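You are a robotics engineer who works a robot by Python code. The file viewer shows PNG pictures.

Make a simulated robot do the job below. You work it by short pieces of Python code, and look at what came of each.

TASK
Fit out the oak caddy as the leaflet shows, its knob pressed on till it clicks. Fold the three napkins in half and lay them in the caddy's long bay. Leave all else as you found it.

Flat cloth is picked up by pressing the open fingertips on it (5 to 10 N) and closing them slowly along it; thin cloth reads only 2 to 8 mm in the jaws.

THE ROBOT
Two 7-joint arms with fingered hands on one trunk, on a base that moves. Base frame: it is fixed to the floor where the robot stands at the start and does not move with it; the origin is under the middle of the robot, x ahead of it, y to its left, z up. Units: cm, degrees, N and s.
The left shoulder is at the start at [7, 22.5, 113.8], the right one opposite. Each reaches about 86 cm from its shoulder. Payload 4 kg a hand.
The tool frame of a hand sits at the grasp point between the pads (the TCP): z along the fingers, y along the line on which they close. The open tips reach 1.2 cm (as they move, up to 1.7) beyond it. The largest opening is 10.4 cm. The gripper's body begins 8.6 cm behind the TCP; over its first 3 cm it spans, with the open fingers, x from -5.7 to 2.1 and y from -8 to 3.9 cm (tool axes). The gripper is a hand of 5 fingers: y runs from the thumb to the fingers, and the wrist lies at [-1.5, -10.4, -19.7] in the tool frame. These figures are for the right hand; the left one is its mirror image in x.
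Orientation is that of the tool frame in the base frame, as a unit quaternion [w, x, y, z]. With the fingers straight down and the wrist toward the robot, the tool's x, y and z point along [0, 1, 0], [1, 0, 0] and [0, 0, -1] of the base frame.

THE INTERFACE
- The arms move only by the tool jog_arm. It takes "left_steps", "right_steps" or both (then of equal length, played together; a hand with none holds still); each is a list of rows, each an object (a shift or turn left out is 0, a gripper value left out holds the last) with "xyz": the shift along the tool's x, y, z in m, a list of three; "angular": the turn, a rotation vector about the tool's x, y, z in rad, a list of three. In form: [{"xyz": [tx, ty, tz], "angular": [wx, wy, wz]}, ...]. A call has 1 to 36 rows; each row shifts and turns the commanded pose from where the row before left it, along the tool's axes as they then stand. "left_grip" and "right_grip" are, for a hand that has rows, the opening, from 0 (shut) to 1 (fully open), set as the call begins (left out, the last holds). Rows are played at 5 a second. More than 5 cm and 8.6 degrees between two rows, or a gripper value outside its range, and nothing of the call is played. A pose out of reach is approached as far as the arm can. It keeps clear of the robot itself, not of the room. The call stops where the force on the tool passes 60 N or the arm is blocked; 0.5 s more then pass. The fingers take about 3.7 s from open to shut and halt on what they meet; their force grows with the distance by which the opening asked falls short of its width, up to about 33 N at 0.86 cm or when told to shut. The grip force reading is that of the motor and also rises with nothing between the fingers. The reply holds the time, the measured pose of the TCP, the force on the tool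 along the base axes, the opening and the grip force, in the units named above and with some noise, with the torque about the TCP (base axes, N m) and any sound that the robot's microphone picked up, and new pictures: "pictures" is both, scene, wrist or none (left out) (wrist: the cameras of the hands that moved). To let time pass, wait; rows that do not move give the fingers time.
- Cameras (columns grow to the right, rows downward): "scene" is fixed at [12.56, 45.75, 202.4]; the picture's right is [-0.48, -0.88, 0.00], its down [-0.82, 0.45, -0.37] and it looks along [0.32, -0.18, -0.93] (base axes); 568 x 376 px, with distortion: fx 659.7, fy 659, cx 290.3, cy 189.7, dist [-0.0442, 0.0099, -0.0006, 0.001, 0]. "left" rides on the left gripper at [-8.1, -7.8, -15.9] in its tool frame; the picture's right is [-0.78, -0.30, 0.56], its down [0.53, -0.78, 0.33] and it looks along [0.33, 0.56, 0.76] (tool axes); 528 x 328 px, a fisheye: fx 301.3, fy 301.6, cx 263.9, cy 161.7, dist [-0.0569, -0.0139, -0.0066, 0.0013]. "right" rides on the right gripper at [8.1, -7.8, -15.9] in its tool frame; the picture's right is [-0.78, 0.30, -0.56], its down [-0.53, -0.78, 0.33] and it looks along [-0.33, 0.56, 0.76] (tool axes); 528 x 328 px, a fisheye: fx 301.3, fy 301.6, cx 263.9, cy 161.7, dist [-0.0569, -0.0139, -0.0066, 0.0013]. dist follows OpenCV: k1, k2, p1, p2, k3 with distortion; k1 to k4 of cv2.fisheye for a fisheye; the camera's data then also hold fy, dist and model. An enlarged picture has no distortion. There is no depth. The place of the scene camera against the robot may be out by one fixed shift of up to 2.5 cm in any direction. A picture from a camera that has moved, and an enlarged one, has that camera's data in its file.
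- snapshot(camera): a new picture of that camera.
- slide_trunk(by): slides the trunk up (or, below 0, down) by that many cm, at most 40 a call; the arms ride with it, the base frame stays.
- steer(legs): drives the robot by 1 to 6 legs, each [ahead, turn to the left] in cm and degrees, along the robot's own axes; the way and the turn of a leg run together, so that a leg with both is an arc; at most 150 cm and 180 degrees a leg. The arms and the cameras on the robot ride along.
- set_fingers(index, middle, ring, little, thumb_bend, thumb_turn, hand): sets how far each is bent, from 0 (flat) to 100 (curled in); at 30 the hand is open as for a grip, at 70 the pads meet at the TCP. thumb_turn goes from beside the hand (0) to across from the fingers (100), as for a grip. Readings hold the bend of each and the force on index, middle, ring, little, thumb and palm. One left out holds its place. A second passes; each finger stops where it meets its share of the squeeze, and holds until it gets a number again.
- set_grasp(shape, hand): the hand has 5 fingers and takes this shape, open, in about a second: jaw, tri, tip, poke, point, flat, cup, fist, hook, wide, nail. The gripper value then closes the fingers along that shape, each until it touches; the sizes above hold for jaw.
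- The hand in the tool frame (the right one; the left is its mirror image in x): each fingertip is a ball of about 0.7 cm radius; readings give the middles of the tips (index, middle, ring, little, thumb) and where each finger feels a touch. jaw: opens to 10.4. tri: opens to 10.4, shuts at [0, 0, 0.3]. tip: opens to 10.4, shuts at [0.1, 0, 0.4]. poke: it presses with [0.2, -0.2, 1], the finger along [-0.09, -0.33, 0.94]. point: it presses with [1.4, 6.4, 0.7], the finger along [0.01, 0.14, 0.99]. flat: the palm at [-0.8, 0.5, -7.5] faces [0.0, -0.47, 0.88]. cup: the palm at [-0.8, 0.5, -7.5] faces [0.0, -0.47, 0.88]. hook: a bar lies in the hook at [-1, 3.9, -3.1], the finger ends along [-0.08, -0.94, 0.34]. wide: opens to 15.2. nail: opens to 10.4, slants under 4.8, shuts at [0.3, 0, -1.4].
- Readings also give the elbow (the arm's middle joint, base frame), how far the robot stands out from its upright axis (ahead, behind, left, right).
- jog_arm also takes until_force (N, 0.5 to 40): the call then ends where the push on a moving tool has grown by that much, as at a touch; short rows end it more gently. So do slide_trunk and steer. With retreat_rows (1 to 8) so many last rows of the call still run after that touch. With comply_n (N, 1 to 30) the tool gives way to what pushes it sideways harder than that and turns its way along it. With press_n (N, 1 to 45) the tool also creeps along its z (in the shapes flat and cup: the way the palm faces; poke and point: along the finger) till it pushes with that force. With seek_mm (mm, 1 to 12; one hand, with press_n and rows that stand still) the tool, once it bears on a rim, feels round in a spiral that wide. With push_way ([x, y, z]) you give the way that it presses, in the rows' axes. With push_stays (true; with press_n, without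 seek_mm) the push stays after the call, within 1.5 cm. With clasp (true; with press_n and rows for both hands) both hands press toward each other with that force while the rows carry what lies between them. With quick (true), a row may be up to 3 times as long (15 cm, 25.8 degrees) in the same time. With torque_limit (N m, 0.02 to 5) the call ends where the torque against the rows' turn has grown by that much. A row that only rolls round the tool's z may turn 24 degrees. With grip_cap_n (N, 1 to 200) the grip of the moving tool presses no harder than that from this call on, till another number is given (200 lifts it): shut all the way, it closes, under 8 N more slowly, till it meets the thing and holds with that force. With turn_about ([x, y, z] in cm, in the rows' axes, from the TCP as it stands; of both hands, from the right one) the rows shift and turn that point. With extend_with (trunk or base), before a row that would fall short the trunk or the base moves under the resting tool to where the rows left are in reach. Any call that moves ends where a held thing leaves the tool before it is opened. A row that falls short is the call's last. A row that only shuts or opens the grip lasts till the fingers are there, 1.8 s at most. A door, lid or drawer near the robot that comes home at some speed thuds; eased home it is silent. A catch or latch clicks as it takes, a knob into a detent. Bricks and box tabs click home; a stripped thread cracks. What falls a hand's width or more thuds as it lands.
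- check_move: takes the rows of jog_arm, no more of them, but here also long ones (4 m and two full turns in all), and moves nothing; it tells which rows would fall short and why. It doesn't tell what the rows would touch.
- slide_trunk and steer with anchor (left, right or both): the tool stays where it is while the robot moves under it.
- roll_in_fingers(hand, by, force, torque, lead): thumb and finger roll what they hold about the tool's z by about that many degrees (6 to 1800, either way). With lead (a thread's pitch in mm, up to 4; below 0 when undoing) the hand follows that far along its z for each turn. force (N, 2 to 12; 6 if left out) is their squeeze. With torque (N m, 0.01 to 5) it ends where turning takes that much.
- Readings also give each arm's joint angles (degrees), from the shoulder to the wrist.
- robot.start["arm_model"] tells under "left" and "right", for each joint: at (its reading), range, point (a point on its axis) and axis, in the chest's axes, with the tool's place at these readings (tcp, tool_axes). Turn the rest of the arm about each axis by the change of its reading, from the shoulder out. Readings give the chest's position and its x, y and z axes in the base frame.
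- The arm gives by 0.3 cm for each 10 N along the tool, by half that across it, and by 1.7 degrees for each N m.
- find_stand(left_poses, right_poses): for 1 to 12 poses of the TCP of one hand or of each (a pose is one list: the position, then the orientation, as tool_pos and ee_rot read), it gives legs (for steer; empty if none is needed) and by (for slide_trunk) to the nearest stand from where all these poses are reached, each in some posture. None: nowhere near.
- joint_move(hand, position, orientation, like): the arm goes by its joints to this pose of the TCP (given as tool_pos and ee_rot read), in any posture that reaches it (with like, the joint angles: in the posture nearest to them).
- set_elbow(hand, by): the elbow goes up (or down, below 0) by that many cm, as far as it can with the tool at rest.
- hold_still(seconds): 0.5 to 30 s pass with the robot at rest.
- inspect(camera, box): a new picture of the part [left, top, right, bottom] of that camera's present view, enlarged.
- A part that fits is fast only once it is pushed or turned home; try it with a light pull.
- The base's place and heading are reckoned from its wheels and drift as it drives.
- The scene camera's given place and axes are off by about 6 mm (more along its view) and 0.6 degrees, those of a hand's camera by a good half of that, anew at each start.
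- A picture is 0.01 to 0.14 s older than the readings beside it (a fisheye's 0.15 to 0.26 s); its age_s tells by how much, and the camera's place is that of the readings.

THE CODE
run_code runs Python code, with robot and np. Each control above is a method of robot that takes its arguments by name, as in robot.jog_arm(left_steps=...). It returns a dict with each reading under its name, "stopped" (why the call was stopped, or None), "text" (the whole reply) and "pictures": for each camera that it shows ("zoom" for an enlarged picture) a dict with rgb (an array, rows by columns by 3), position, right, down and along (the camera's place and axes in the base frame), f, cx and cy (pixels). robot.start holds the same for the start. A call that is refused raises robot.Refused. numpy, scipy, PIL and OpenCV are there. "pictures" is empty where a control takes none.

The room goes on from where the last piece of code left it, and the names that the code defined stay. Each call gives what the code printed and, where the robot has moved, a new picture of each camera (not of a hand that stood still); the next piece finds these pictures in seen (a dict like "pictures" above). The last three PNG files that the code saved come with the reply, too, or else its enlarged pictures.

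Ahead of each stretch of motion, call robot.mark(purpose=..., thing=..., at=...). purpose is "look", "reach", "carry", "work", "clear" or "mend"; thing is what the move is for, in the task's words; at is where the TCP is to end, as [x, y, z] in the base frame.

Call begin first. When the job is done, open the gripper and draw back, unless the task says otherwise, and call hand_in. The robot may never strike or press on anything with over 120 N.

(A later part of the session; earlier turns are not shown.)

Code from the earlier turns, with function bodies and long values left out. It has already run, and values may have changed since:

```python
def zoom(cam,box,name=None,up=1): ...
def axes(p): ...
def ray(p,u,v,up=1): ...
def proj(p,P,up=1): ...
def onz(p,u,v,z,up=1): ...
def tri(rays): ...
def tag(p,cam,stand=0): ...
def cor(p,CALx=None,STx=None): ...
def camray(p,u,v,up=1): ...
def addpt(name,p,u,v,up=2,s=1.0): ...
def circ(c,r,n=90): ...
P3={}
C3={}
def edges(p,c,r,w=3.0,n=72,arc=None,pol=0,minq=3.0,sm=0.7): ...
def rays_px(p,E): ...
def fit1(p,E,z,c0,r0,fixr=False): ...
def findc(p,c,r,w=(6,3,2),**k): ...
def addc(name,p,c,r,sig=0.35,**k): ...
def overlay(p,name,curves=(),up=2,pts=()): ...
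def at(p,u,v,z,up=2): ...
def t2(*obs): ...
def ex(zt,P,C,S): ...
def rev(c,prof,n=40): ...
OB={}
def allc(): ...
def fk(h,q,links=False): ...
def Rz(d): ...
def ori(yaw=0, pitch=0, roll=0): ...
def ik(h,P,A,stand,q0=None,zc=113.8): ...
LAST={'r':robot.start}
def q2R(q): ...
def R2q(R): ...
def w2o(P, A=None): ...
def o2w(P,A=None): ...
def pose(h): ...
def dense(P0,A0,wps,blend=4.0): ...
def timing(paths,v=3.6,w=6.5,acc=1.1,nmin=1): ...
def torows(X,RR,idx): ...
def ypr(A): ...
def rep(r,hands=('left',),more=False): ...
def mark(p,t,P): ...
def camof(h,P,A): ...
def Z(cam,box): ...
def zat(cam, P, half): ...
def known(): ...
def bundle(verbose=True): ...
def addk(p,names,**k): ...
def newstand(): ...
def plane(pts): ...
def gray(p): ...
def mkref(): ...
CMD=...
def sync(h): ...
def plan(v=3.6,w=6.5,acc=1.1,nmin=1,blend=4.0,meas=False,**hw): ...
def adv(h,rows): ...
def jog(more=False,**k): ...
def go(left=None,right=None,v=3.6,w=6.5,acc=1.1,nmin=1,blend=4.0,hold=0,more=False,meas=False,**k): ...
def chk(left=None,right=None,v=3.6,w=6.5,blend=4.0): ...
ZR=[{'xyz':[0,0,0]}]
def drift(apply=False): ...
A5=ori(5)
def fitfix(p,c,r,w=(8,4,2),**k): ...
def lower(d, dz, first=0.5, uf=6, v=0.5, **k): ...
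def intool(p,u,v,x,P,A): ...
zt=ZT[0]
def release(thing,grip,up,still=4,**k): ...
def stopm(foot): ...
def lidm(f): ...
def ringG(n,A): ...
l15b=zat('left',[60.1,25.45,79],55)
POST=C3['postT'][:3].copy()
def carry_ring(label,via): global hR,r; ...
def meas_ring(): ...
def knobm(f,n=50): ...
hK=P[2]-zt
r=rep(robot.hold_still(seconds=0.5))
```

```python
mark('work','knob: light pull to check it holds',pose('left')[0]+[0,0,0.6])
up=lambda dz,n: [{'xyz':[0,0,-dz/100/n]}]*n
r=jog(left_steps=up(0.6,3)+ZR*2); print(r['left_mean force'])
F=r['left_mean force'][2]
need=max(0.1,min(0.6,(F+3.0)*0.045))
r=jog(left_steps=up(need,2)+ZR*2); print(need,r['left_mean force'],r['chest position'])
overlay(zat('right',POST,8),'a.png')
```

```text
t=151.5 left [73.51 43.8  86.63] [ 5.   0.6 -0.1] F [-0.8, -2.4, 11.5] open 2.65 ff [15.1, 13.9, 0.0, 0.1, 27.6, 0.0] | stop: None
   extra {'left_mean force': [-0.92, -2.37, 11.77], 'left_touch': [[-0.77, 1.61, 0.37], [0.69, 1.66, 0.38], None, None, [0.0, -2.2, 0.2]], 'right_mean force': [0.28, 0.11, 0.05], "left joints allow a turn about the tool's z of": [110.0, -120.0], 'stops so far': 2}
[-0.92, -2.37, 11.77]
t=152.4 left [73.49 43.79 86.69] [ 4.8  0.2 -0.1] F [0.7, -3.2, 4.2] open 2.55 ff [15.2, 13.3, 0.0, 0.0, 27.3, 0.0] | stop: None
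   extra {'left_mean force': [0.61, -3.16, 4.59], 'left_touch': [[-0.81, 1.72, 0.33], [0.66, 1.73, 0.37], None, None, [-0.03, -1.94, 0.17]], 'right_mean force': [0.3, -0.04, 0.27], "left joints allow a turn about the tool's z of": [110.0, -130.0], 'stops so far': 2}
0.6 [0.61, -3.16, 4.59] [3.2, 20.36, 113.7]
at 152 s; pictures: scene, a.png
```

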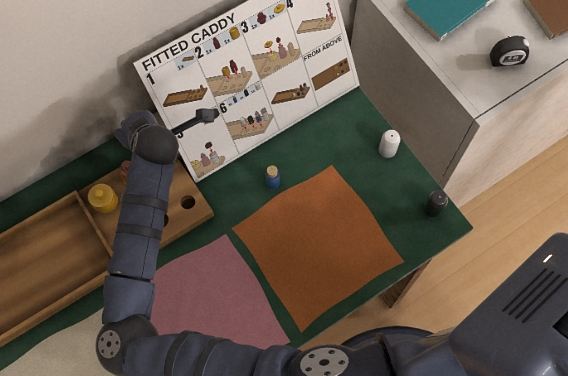

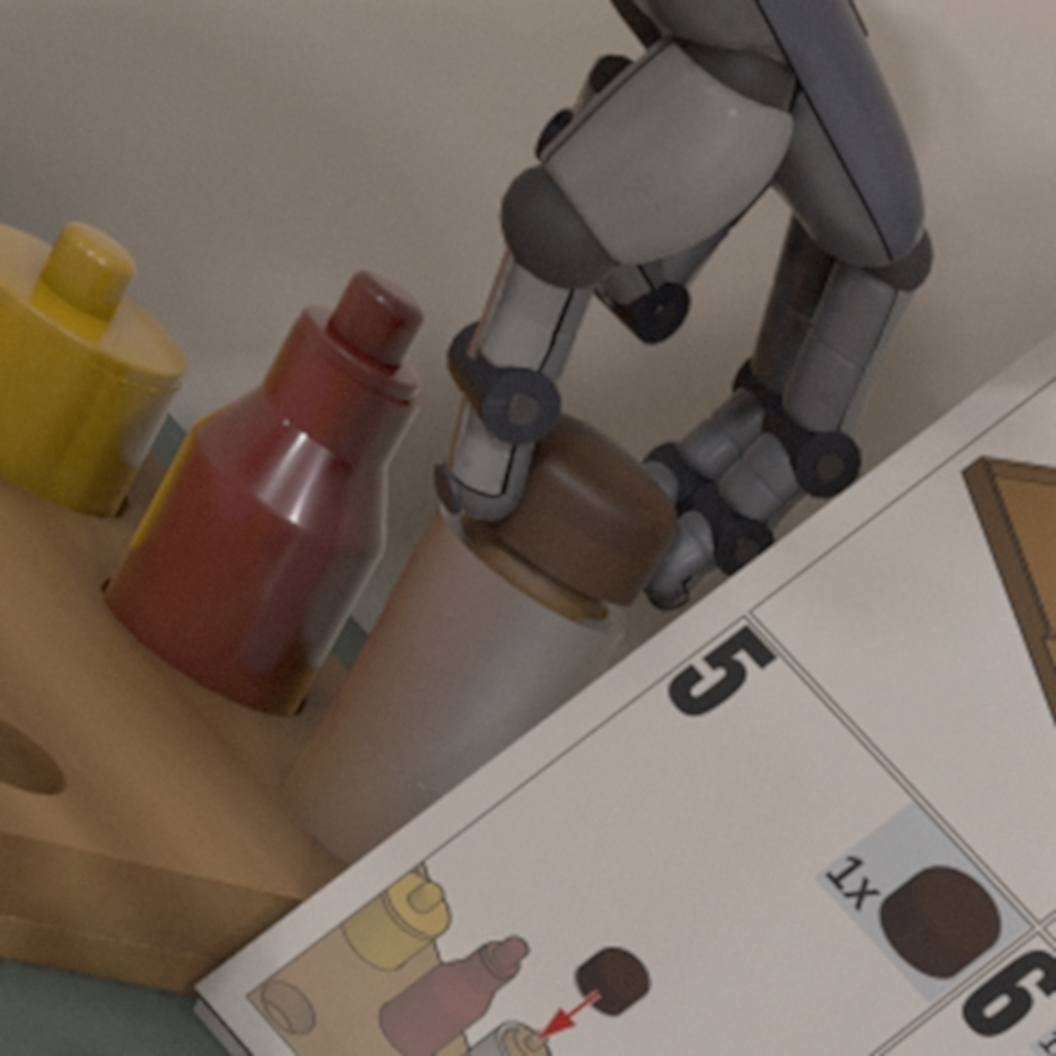

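```python
r=jog(left_steps=up(0.6,3)+ZR*2); print(r['left_mean force'],r['chest position'])
overlay(zat('right',POST,8),'a.png')
```

```text
t=153.5 left [73.47 43.8  86.73] [ 4.9 -0.1  0.1] F [3.4, -3.4, -2.4] open 2.55 ff [15.4, 14.6, 0.0, 0.0, 27.1, 0.0] | stop: None
   extra {'left_mean force': [3.4, -3.47, -2.12], 'left_touch': [[-0.76, 1.69, 0.49], [0.74, 1.6, 0.4], None, None, [0.03, -1.97, 0.2]], 'right_mean force': [0.15, -0.06, 0.08], "left joints allow a turn about the tool's z of": [110.0, -130.0], 'stops so far': 2}
[3.4, -3.47, -2.12] [3.34, 20.39, 113.7]
at 154 s; pictures: scene, a.png
```

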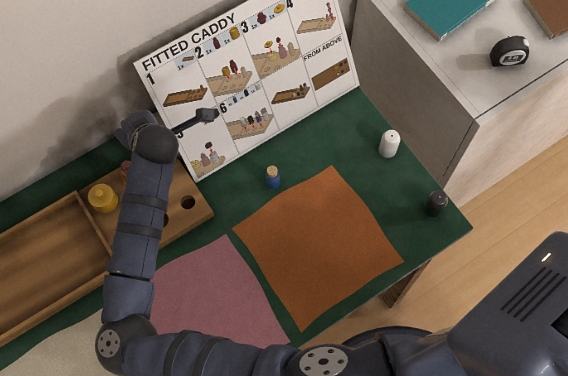

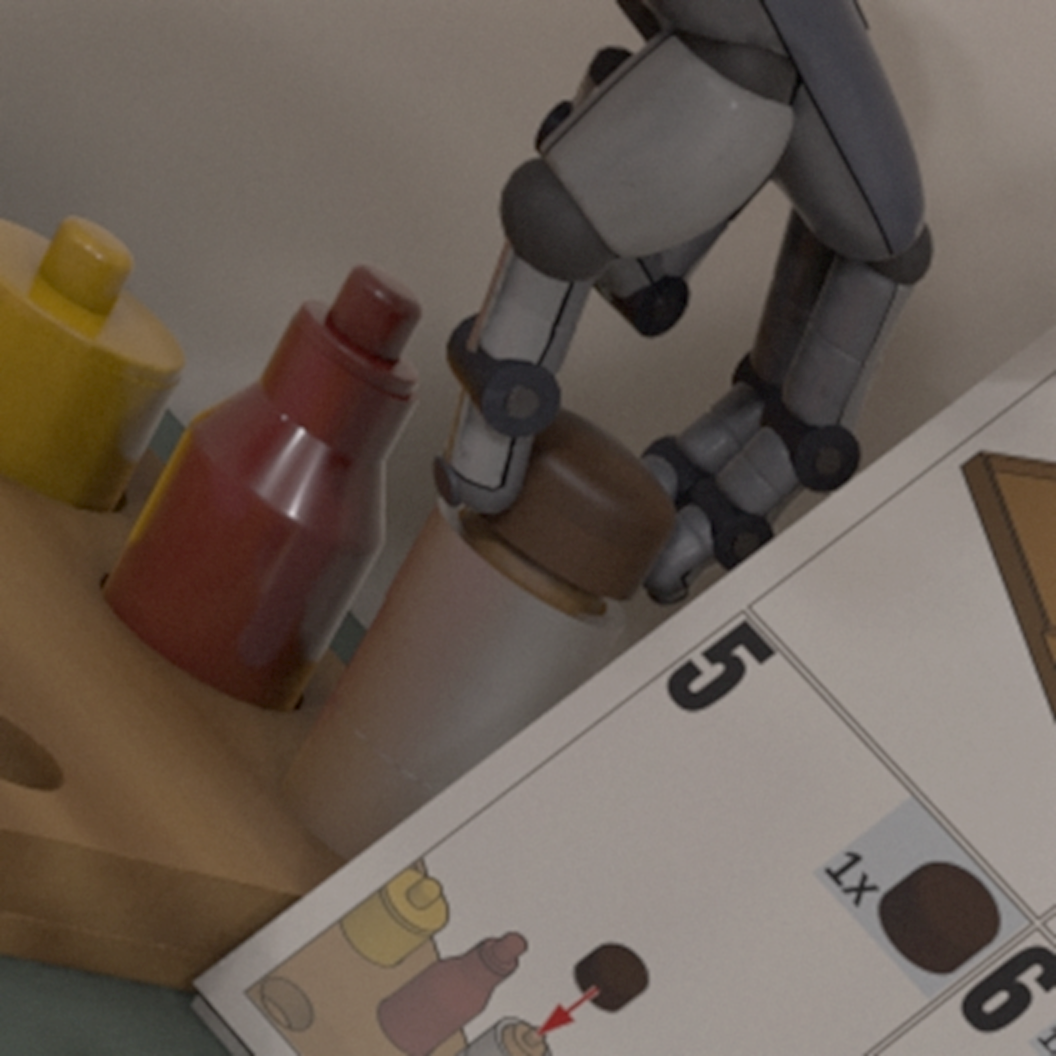

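```python
cB,rB,E=findc(l15b,[60.05,25.45,zt],1.35,w=(10,5,3),arc=[(150,280)],minq=1.5); print('blue',cB,rB)
cB,E=fitfix(l15b,cB,1.35,w=(4,3),arc=[(150,280)],minq=1.5); print(cB)
sync('left'); CMD['left']=(CMD['left'][0]+[0,0,0.22],CMD['left'][1])
P,A=o2w(*CMD['left'])
r=release('knob',0.5,90.3-P[2],still=4,grip_cap_n=10)
r=LAST['r']; sync('left')
Ab=ori(-5); BL=np.r_[cB[:2],79.65]; G=BL-Ab@np.array([0.03,-0.03,0])
mark('reach','blue jar',G)
r=go(left=[([64,42,91],A5,5),(G+[0,1,8],Ab,4),(G,Ab)],left_grip=0.42,hold=2,more=True)
OB['blue']=(cB[:2],[(1.35,zt),(1.35,80.25),(1.0,80.25),(1.0,81.6)])
overlay(zat('left',BL,70),'a.png',rev(*OB['blue'])); overlay(zat('right',POST+[0,4,-2],14),'b.png',knobm(POST)); sW=zat('scene',[67,50,80],55); overlay(sW,'c.png',known())
drift()
```

```text
blue [60.11 25.54 75.14] 1.4006899253795628
[60.06 25.5  75.14]
t=156.7 left [73.45 43.9  90.45] [4.9 0.  0.2] F [0.0, -2.1, 2.0] open 5.24 ff [0.0, 0.1, 0.0, 0.0, 0.1, 0.0] | stop: None
   extra {"left joints allow a turn about the tool's z of": [110.0, -130.0], 'stops so far': 2}
t=159.8 left [60.13 25.42 79.61] [-5.  0.  0.] F [0.1, -1.9, 1.8] open 4.11 ff [0.0, 0.0, 0.1, 0.1, 0.0, 0.0] | stop: None
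   tips [[-0.92, 2.8, 0.44], [0.92, 2.88, 0.43], [2.58, -0.72, -5.63], [3.63, -0.81, -6.24], [0.0, -3.03, 0.31]] bend [53.0, 53.0, 95.0, 96.0, 54.0, 100.0] q [37.5, 44.3, -51.1, 113.4, 23.4, -84.0, 64.0] elb [38.4, 56.0, 94.8] chest [3.24, 20.39, 113.67]
   extra {'left_mean force': [0.0, -1.33, 1.6], 'right_mean force': [0.57, 1.24, -0.87], "left joints allow a turn about the tool's z of": [220.0, -110.0], 'stops so far': 2}
drift [ 0.   -0.01] -0.021 n [106, 2] rms 0.08
at 160 s; pictures: scene, left, a.png, b.png, c.png
```

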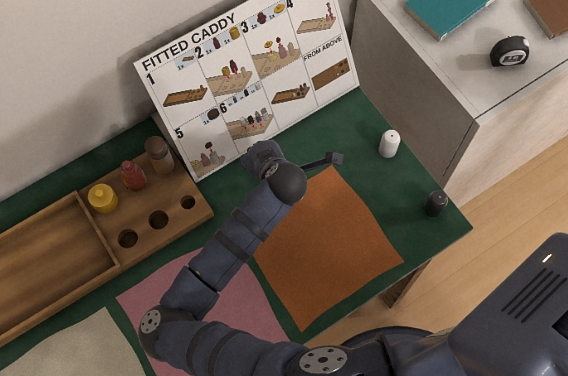

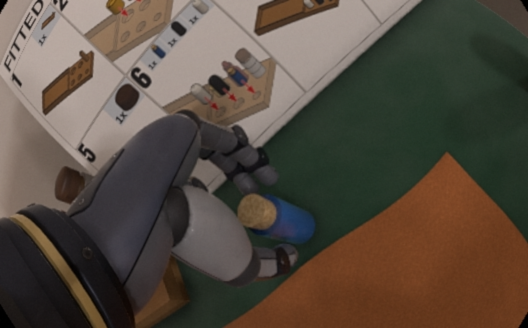

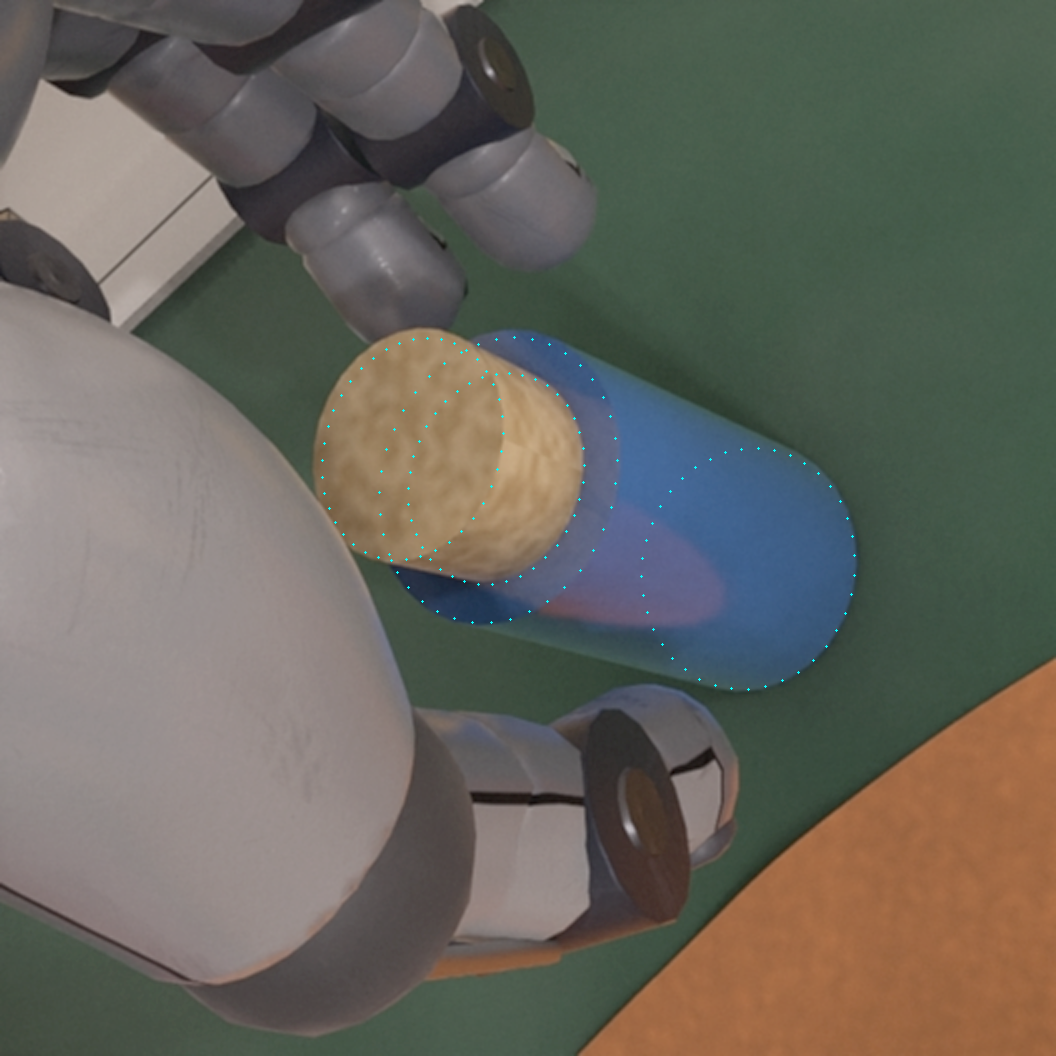

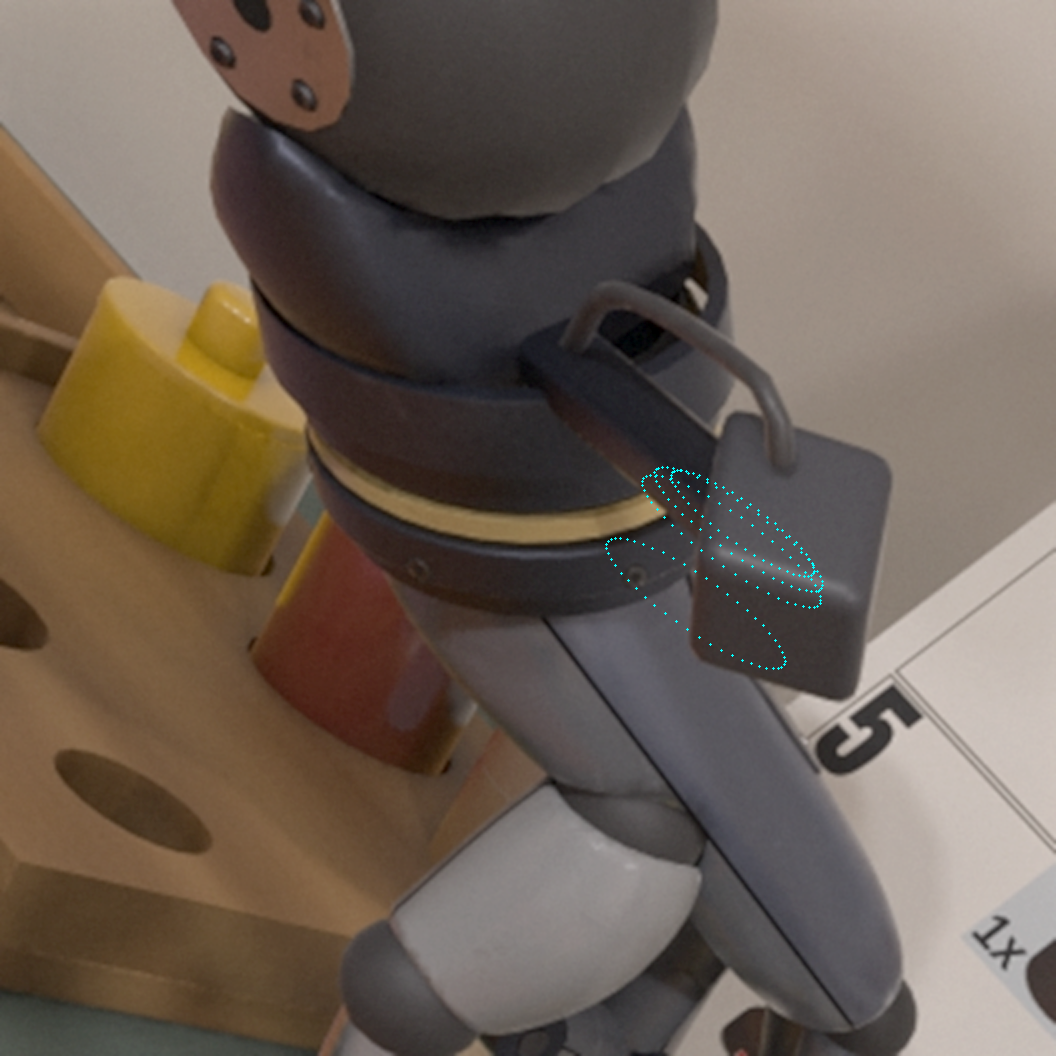

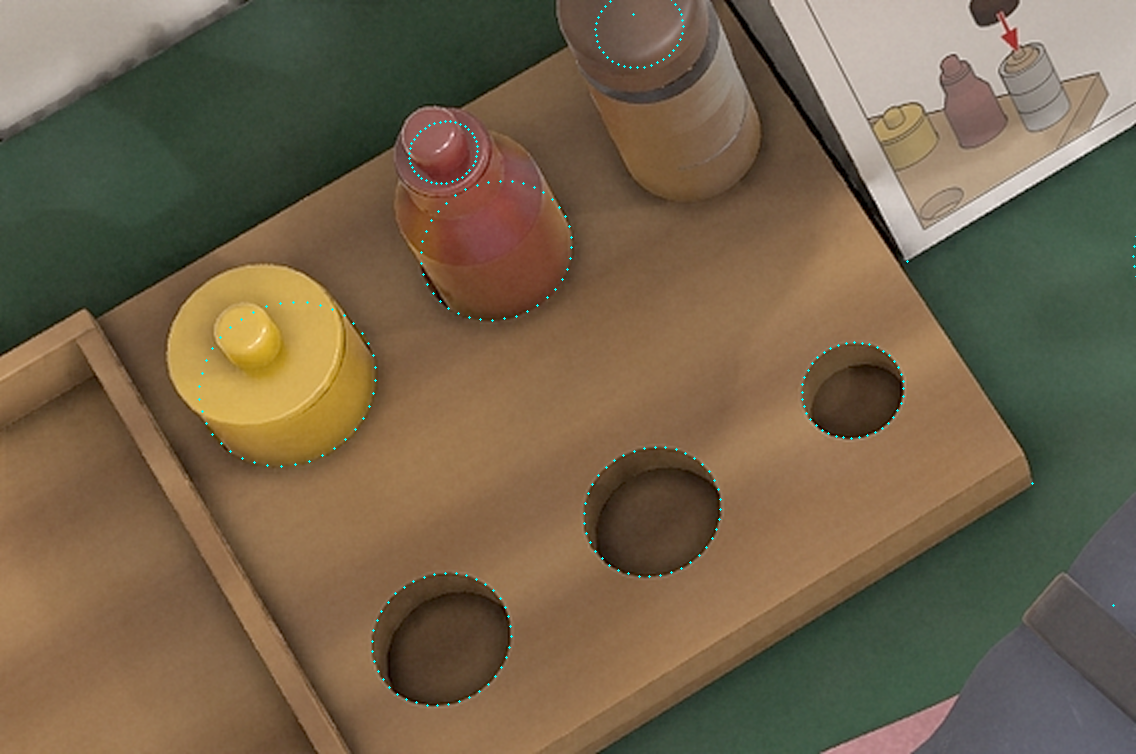

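```python
def carry_well(label,wn,rad,via,lift=6.0,cap=10):
    global hO,r
    r=jog(True,left_steps=ZR,left_grip=0.0,grip_cap_n=cap)
    P,A=pose('left'); hO=P[2]-zt; W=C3[wn][:3].copy(); off=np.array([0.03,-0.05,0])
    H=W+[0,0,hO+0.9]-A5@off
    mark('carry',label+' into its well',H-[0,0,2.7])
    r=go(left=[(P+[0,0,lift],A,3)]+via+[(H+[0,0,2.5],A5,2),(H,A5)],hold=2,more=True)
    P,A=pose('left'); f0=np.r_[(P+A@off)[:2],P[2]-hO]
    l=zat('left',W+[0,0,1.5],55); rr=zat('right',W+[0,0,2],16)
    cw,E1=fitfix(l,W,C3[wn][3],arc=[(165,275)],pol=1,w=(5,3,2))
    cb,E2=fitfix(l,f0,rad,arc=[(165,280)],minq=1.5,w=(9,4,2))
    print('W',W,'well',cw,'foot',cb,'TCP',P,'in tool',A.T@(cb-P))
    overlay(l,'a.png',[circ(cb,rad,60),circ(cw,C3[wn][3],60)],pts=[E1,E2]); overlay(rr,'b.png',[circ(cb,rad,60),circ(W,C3[wn][3],60)])
    return cw,cb
cw,cb=carry_well('blue jar','wBlue',1.36,[])
```

```text
t=161.5 left [60.14 25.45 79.64] [-5.  0.  0.] F [-0.9, -1.2, 1.9] open 1.77 ff [4.8, 3.2, 0.1, 0.0, 8.1, 0.1] | stop: None
   tips [[-1.01, 1.37, 0.51], [0.86, 1.63, 0.44], [2.49, -0.7, -6.02], [3.58, -0.81, -6.58], [-0.04, -2.16, 0.3]] bend [63.0, 63.0, 98.0, 100.0, 61.0, 100.0] q [37.5, 44.4, -51.0, 113.4, 23.4, -84.1, 63.9] elb [38.4, 56.1, 94.9] chest [3.24, 20.4, 113.67]
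   extra {'left_mean force': [-0.42, -1.7, 1.98], 'left_touch': [[-0.66, 1.0, 0.48], [0.69, 1.06, 0.4], None, None, [-0.07, -1.54, 0.35]], 'right_mean force': [0.58, 1.24, -0.88], "left joints allow a turn about the tool's z of": [220.0, -110.0], 'stops so far': 2}
t=164.3 left [63.63 43.   83.26] [ 5.  -0.3  0. ] F [0.9, -1.0, 0.4] open 1.77 ff [6.1, 3.9, 0.0, 0.0, 9.5, 0.1] | stop: None
   tips [[-0.91, 1.4, 0.59], [0.81, 1.57, 0.49], [2.42, -0.51, -6.59], [3.74, -0.47, -7.06], [-0.04, -2.16, 0.3]] bend [63.0, 63.0, 100.0, 100.0, 61.0, 100.0] q [28.8, 69.0, -37.3, 113.0, 38.9, -71.7, 61.4] elb [32.9, 66.6, 103.1] chest [3.24, 20.41, 113.71]
   extra {'left_mean force': [0.9, -0.86, 0.21], 'left_touch': [[-0.69, 0.97, 0.51], [0.68, 1.12, 0.43], None, None, [-0.08, -1.52, 0.28]], 'right_mean force': [-0.36, 0.55, -0.41], "left joints allow a turn about the tool's z of": [210.0, -120.0], 'stops so far': 2}
W [63.62 43.   77.9 ] well [63.64 43.02 77.9 ] foot [63.42 43.19 78.76] TCP [63.63 43.   83.26] in tool [ 0.21 -0.17  4.5 ]
at 164 s; pictures: scene, left, a.png, b.png
```

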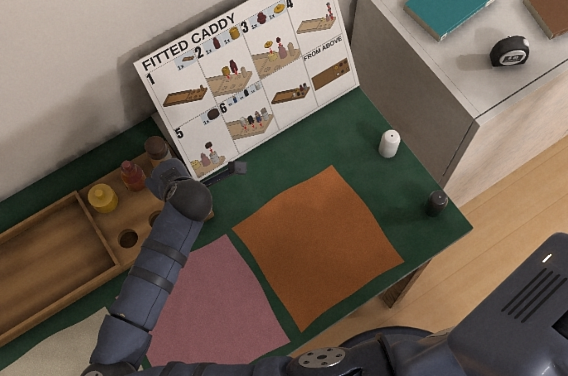

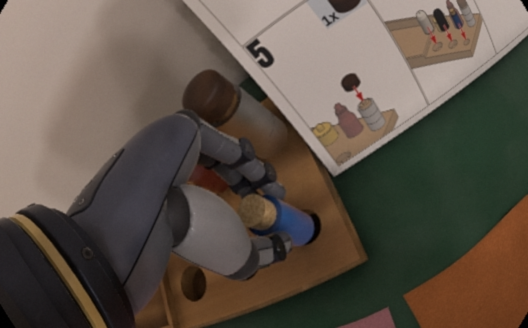

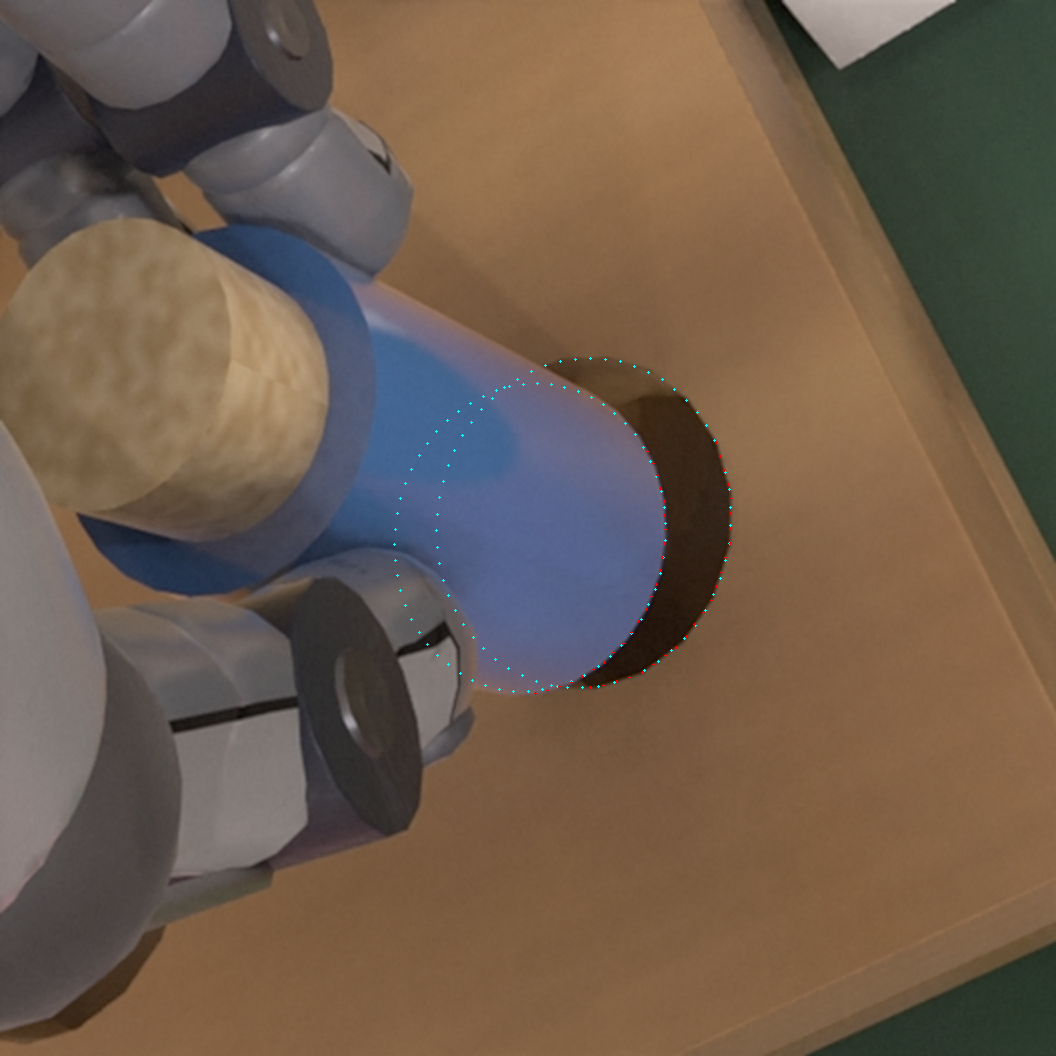

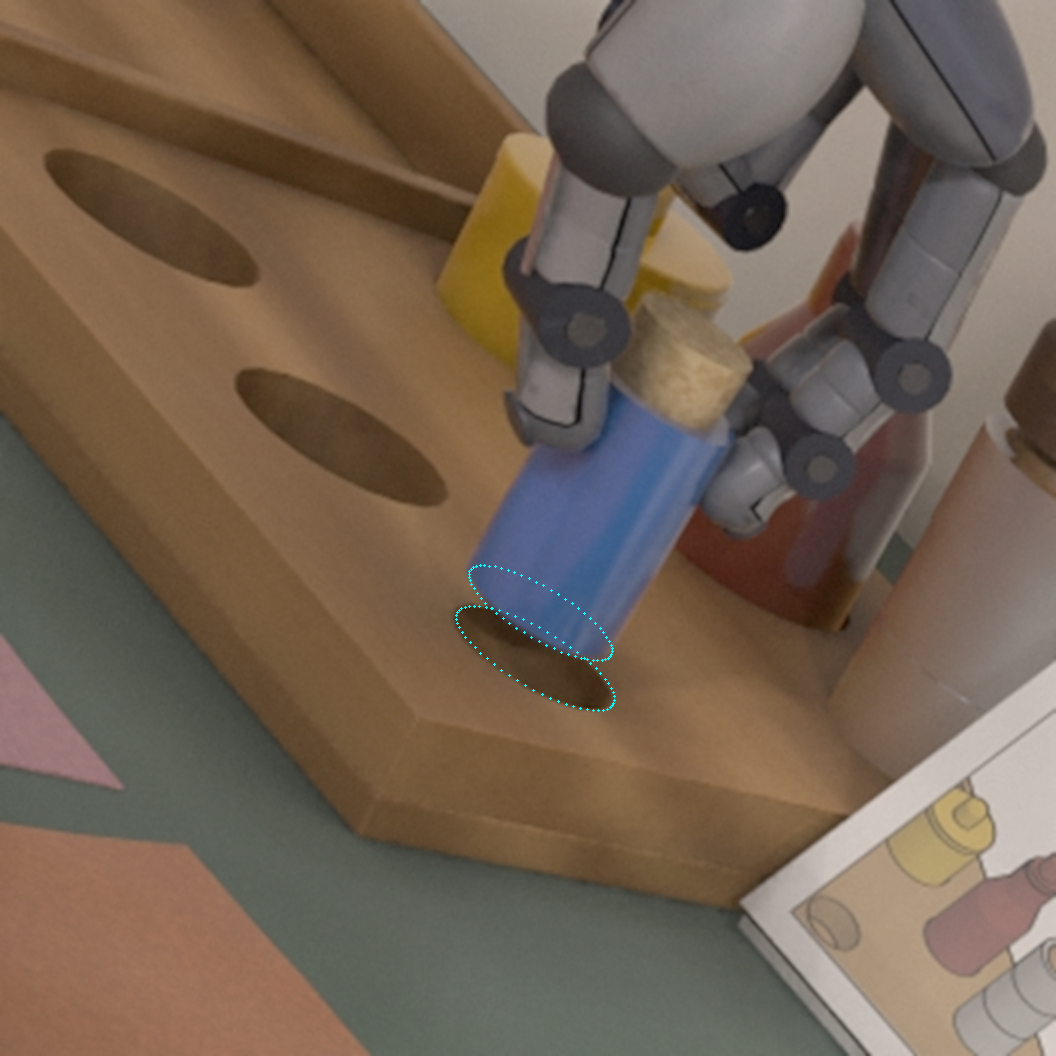

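```python
def seat(cw,cb):
    dz=(pose('left')[0][2]-hO)-76.12
    r=lower(cw-cb,dz,first=0.5,uf=7,v=0.45)
    z=pose('left')[0][2]-hO; print('foot z',z); assert z<76.5
seat(cw,cb)
P,A=o2w(*CMD['left'])
r=release('blue jar',0.52,5.0,still=3)
Ab=ori(-35); BK=np.r_[P3['bhole'][:2],80.2]; G=BK-Ab@np.array([0.03,-0.07,0])+[0.03,0.05,0]
mark('reach','black shaker',G)
wp=[([58,38,88],ori(0),4),(G+[0.5,2,9],Ab,5),(G+[0,0,3],Ab,1.5),(G,Ab)]
chk(left=wp)
r=go(left=wp,hold=2,more=True)
OB['black']=(BK[:2],[(1.85,zt),(1.85,81.0),(1.3,81.95)])
overlay(zat('left',BK,75),'a.png',rev(*OB['black'])); overlay(zat('scene',[67,48,80],45),'b.png')
```

```text
t=166.3 left [63.87 42.8  80.65] [ 5.  -0.3  0. ] F [0.8, -1.4, 0.5] open 1.77 ff [6.1, 3.9, 0.0, 0.0, 9.6, 0.1] | stop: None
   extra {'left_touch': [[-0.64, 0.92, 0.45], [0.79, 1.08, 0.43], None, None, [0.04, -1.44, 0.32]], "left joints allow a turn about the tool's z of": [210.0, -120.0], 'stops so far': 2}
foot z 76.15212197804087
t=169.2 left [63.88 42.78 85.69] [ 5.  -0.2  0. ] F [0.0, -0.6, -1.0] open 5.44 ff [0.0, 0.0, 0.0, 0.0, 0.0, 0.1] | stop: None
   extra {"left joints allow a turn about the tool's z of": [210.0, -120.0], 'stops so far': 2}
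20 rows: ['every row is in reach']
t=173.7 left [39.27 -0.54 80.18] [-34.7  -0.2   0.2] F [0.4, -2.0, -0.4] open 5.44 ff [0.0, 0.0, 0.0, 0.0, 0.1, 0.1] | stop: None
   tips [[-0.92, 3.48, 0.5], [0.79, 3.4, 0.37], [2.52, -0.7, -5.62], [3.66, -0.81, -6.21], [0.03, -3.56, 0.25]] bend [49.0, 49.0, 95.0, 96.0, 49.0, 100.0] q [51.7, 8.7, -82.0, 111.9, 18.5, -94.5, 72.2] elb [42.3, 35.0, 93.5] chest [3.23, 20.37, 113.71]
   extra {'left_mean force': [0.8, -1.71, -0.61], 'right_mean force': [-1.06, -0.41, -0.4], "left joints allow a turn about the tool's z of": [240.0, -30.0], 'stops so far': 2}
at 174 s; pictures: scene, left, a.png, b.png
```

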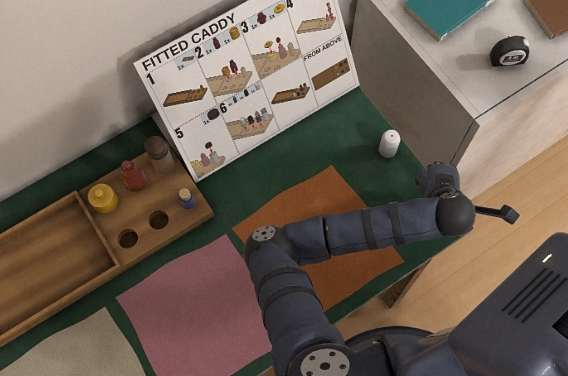

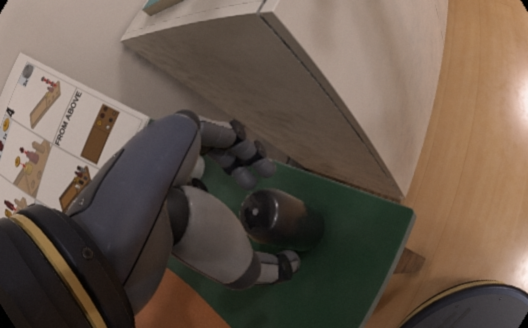

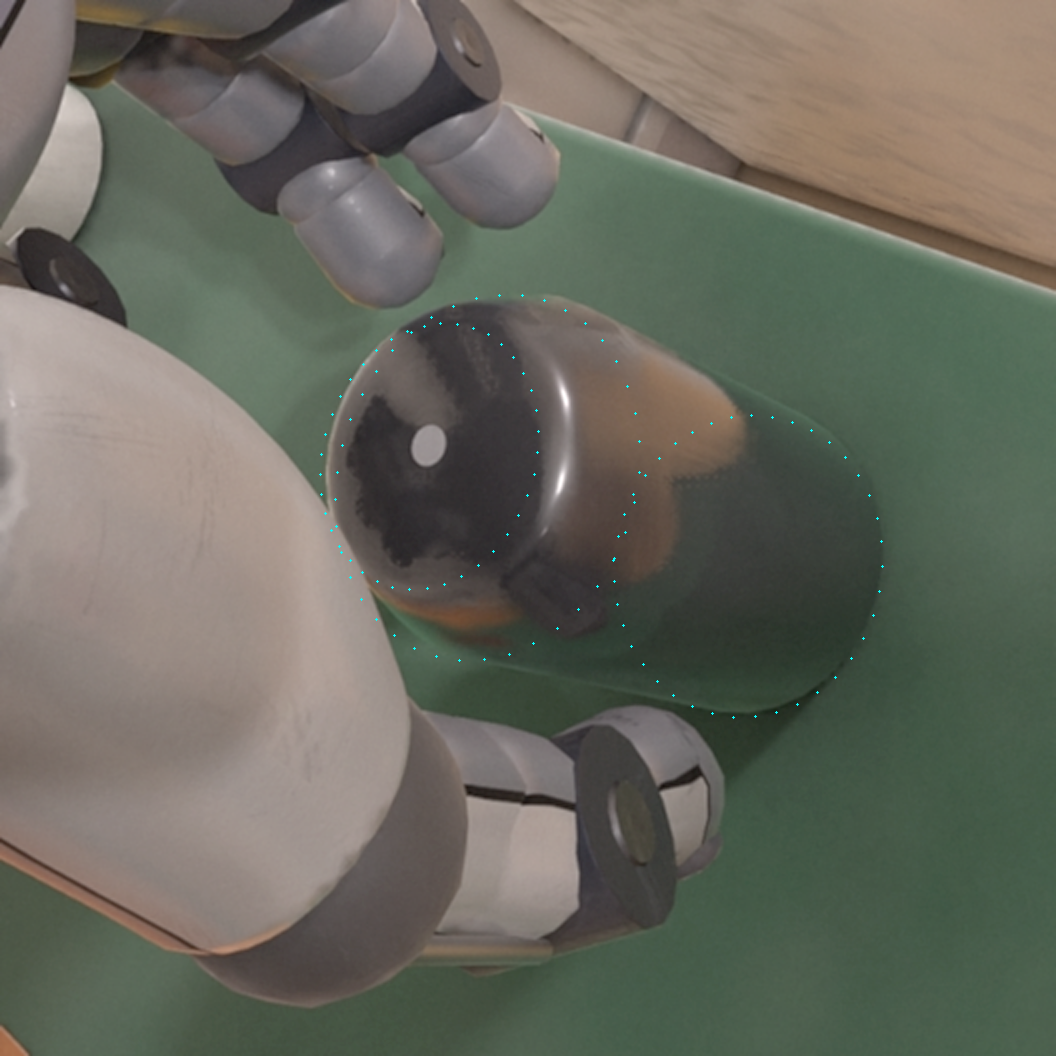

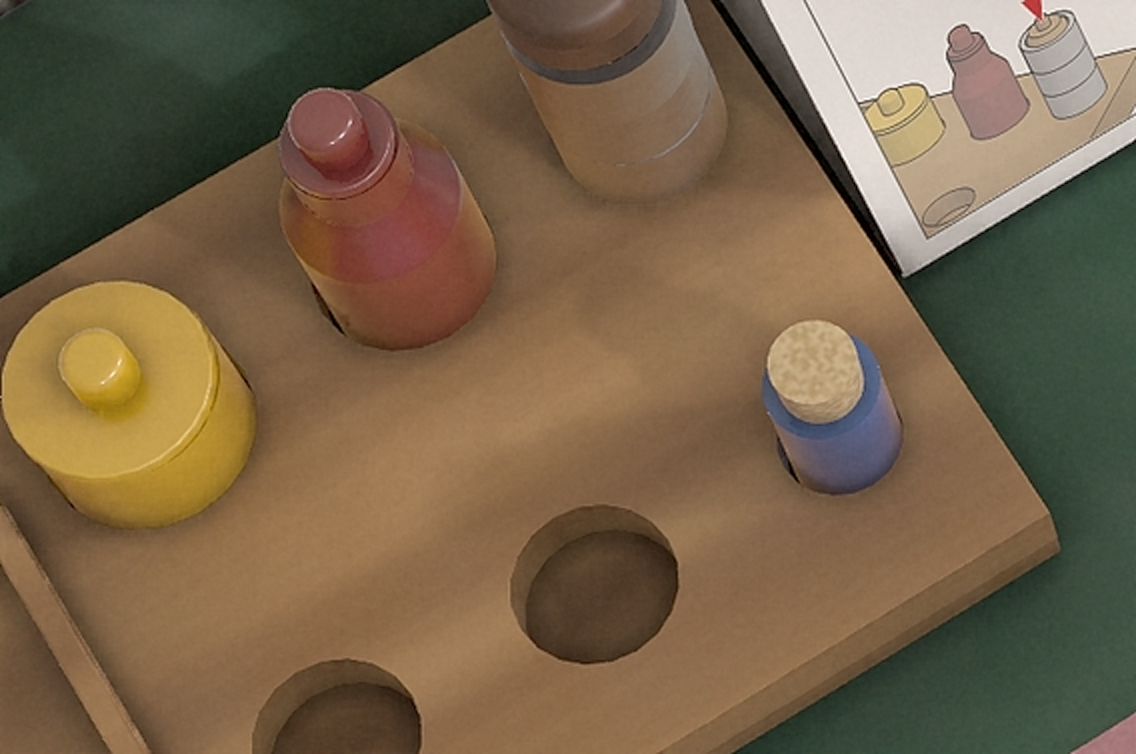

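```python
cw,cb=carry_well('black shaker','wBlack',1.85,[([56,47,89],A5,6)],lift=7)
```

```text
t=175.8 left [39.27 -0.55 80.22] [-34.7  -0.2   0.1] F [0.3, -2.5, -1.0] open 3.06 ff [3.3, 3.7, 0.0, 0.0, 6.5, 0.0] | stop: None
   tips [[-0.78, 2.06, 0.39], [0.87, 1.95, 0.44], [2.53, -0.71, -6.07], [3.63, -0.71, -6.66], [0.02, -2.73, 0.21]] bend [60.0, 60.0, 99.0, 100.0, 56.0, 100.0] q [51.7, 8.7, -82.0, 111.9, 18.5, -94.6, 72.2] elb [42.3, 35.0, 93.5] chest [3.23, 20.38, 113.71]
   extra {'left_mean force': [0.27, -2.19, -0.62], 'left_touch': [[-0.62, 1.52, 0.38], [0.73, 1.5, 0.32], None, None, [0.01, -2.17, 0.32]], 'right_mean force': [-1.09, -0.42, -0.37], "left joints allow a turn about the tool's z of": [240.0, -30.0], 'stops so far': 2}
t=181.2 left [63.02 49.71 83.84] [ 5.  -0.2  0.1] F [1.8, 0.9, -0.8] open 3.09 ff [4.5, 4.8, 0.0, 0.0, 9.3, 0.0] | stop: None
   tips [[-0.88, 2.04, 0.41], [0.87, 1.95, 0.44], [2.52, -0.37, -6.66], [3.7, -0.43, -6.9], [0.15, -2.58, 0.32]] bend [60.0, 60.0, 100.0, 100.0, 56.0, 100.0] q [41.1, 84.4, -56.6, 112.0, 47.0, -56.4, 62.9] elb [30.1, 69.8, 110.7] chest [3.25, 20.41, 113.67]
   extra {'left_mean force': [1.43, -0.04, -1.01], 'left_touch': [[-0.7, 1.47, 0.38], [0.79, 1.49, 0.42], None, None, [0.11, -2.11, 0.28]], 'right_mean force': [0.78, -1.41, -0.81], "left joints allow a turn about the tool's z of": [200.0, -130.0], 'stops so far': 2}
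W [63.05 49.78 77.9 ] well [63.07 49.82 77.9 ] foot [62.75 49.76 78.76] TCP [63.02 49.71 83.84] in tool [ 0.07 -0.24  5.08]
at 181 s; pictures: scene, left, a.png, b.png
```

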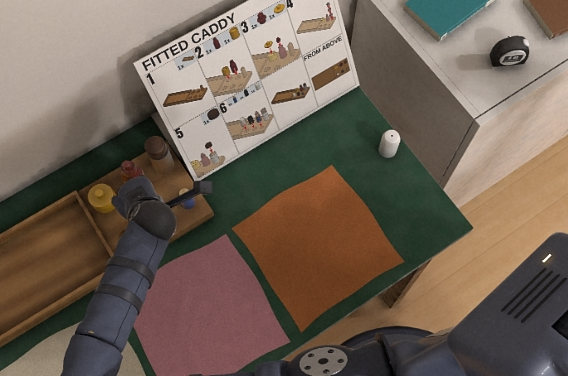

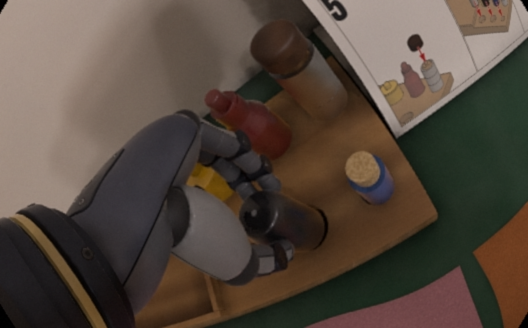

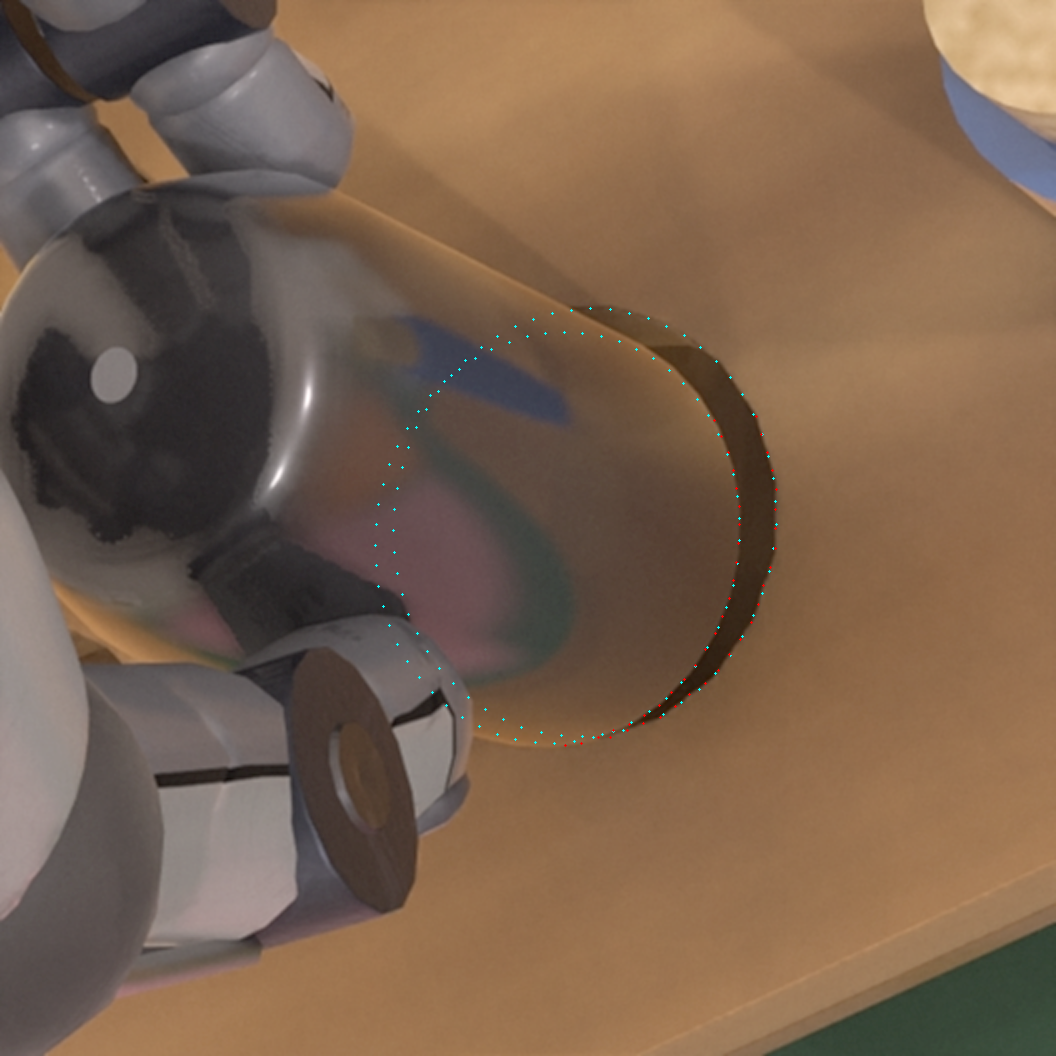

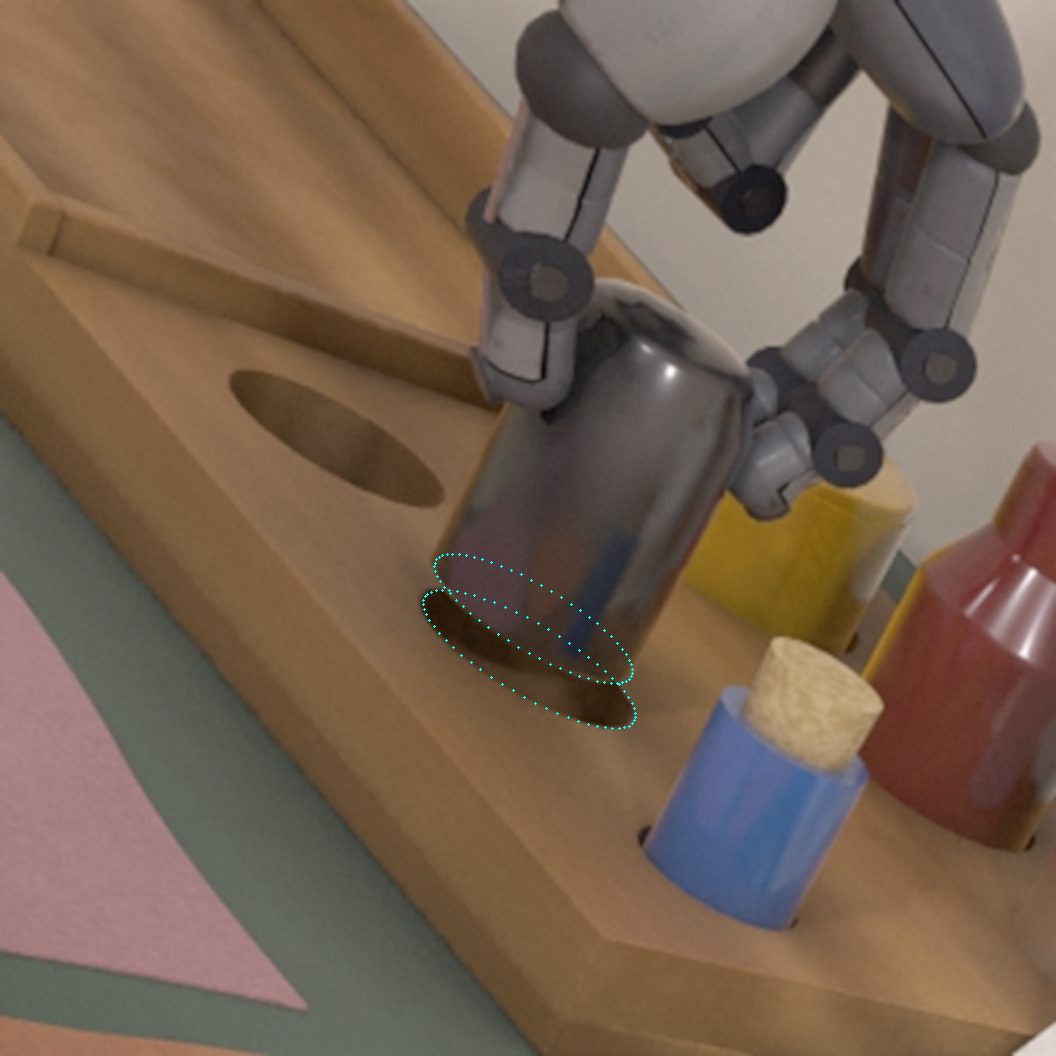

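```python
seat(cw,cb)
r=release('black shaker',0.51,5.0,still=3)
Ab=ori(-22); WH=np.r_[P3['whole'][:2],80.2]; G=WH-Ab@np.array([0.03,-0.1,0])+[0.03,0.08,0]
mark('reach','white shaker',G)
wp=[([59,42,89],ori(0),4),(G+[0.3,2,9],Ab,5),(G+[0,0,3],Ab,1.5),(G,Ab)]
r=go(left=wp,hold=2,more=True)
OB['white']=(WH[:2],[(1.85,zt),(1.85,81.0),(1.3,81.95)])
overlay(zat('left',WH,75),'a.png',rev(*OB['white'])); overlay(zat('scene',[67,50,80],48),'b.png')
```

```text
t=183.1 left [63.39 49.77 81.21] [ 5.  -0.2  0.1] F [-0.1, -1.3, 2.0] open 3.09 ff [4.3, 4.9, 0.0, 0.1, 9.2, 0.0] | stop: None
   extra {'left_touch': [[-0.7, 1.51, 0.33], [0.79, 1.58, 0.37], None, None, [0.06, -2.1, 0.39]], "left joints allow a turn about the tool's z of": [200.0, -130.0], 'stops so far': 2}
foot z 76.13212197804086
t=185.9 left [63.32 49.81 86.24] [ 5.  -0.2  0.1] F [-1.1, -0.4, -0.7] open 5.27 ff [0.0, 0.1, 0.0, 0.1, 0.0, 0.0] | stop: None
   extra {"left joints allow a turn about the tool's z of": [200.0, -130.0], 'stops so far': 2}
t=190.7 left [55.12  0.69 80.22] [-21.8   0.1  -0.1] F [0.1, -0.8, 0.3] open 5.27 ff [0.0, 0.0, 0.0, 0.1, 0.0, 0.0] | stop: None
   tips [[-0.86, 3.4, 0.38], [0.9, 3.39, 0.33], [2.45, -0.67, -5.48], [3.59, -0.8, -6.22], [0.01, -3.42, 0.35]] bend [50.0, 49.0, 95.0, 96.0, 50.0, 100.0] q [57.8, 12.7, -74.7, 92.4, 24.4, -83.5, 68.2] elb [44.8, 36.7, 96.9] chest [3.24, 20.38, 113.8]
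   extra {'left_mean force': [0.17, -0.52, -0.66], 'right_mean force': [0.78, -1.47, -0.79], "left joints allow a turn about the tool's z of": [140.0, -100.0], 'stops so far': 2}
at 191 s; pictures: scene, left, a.png, b.png
```

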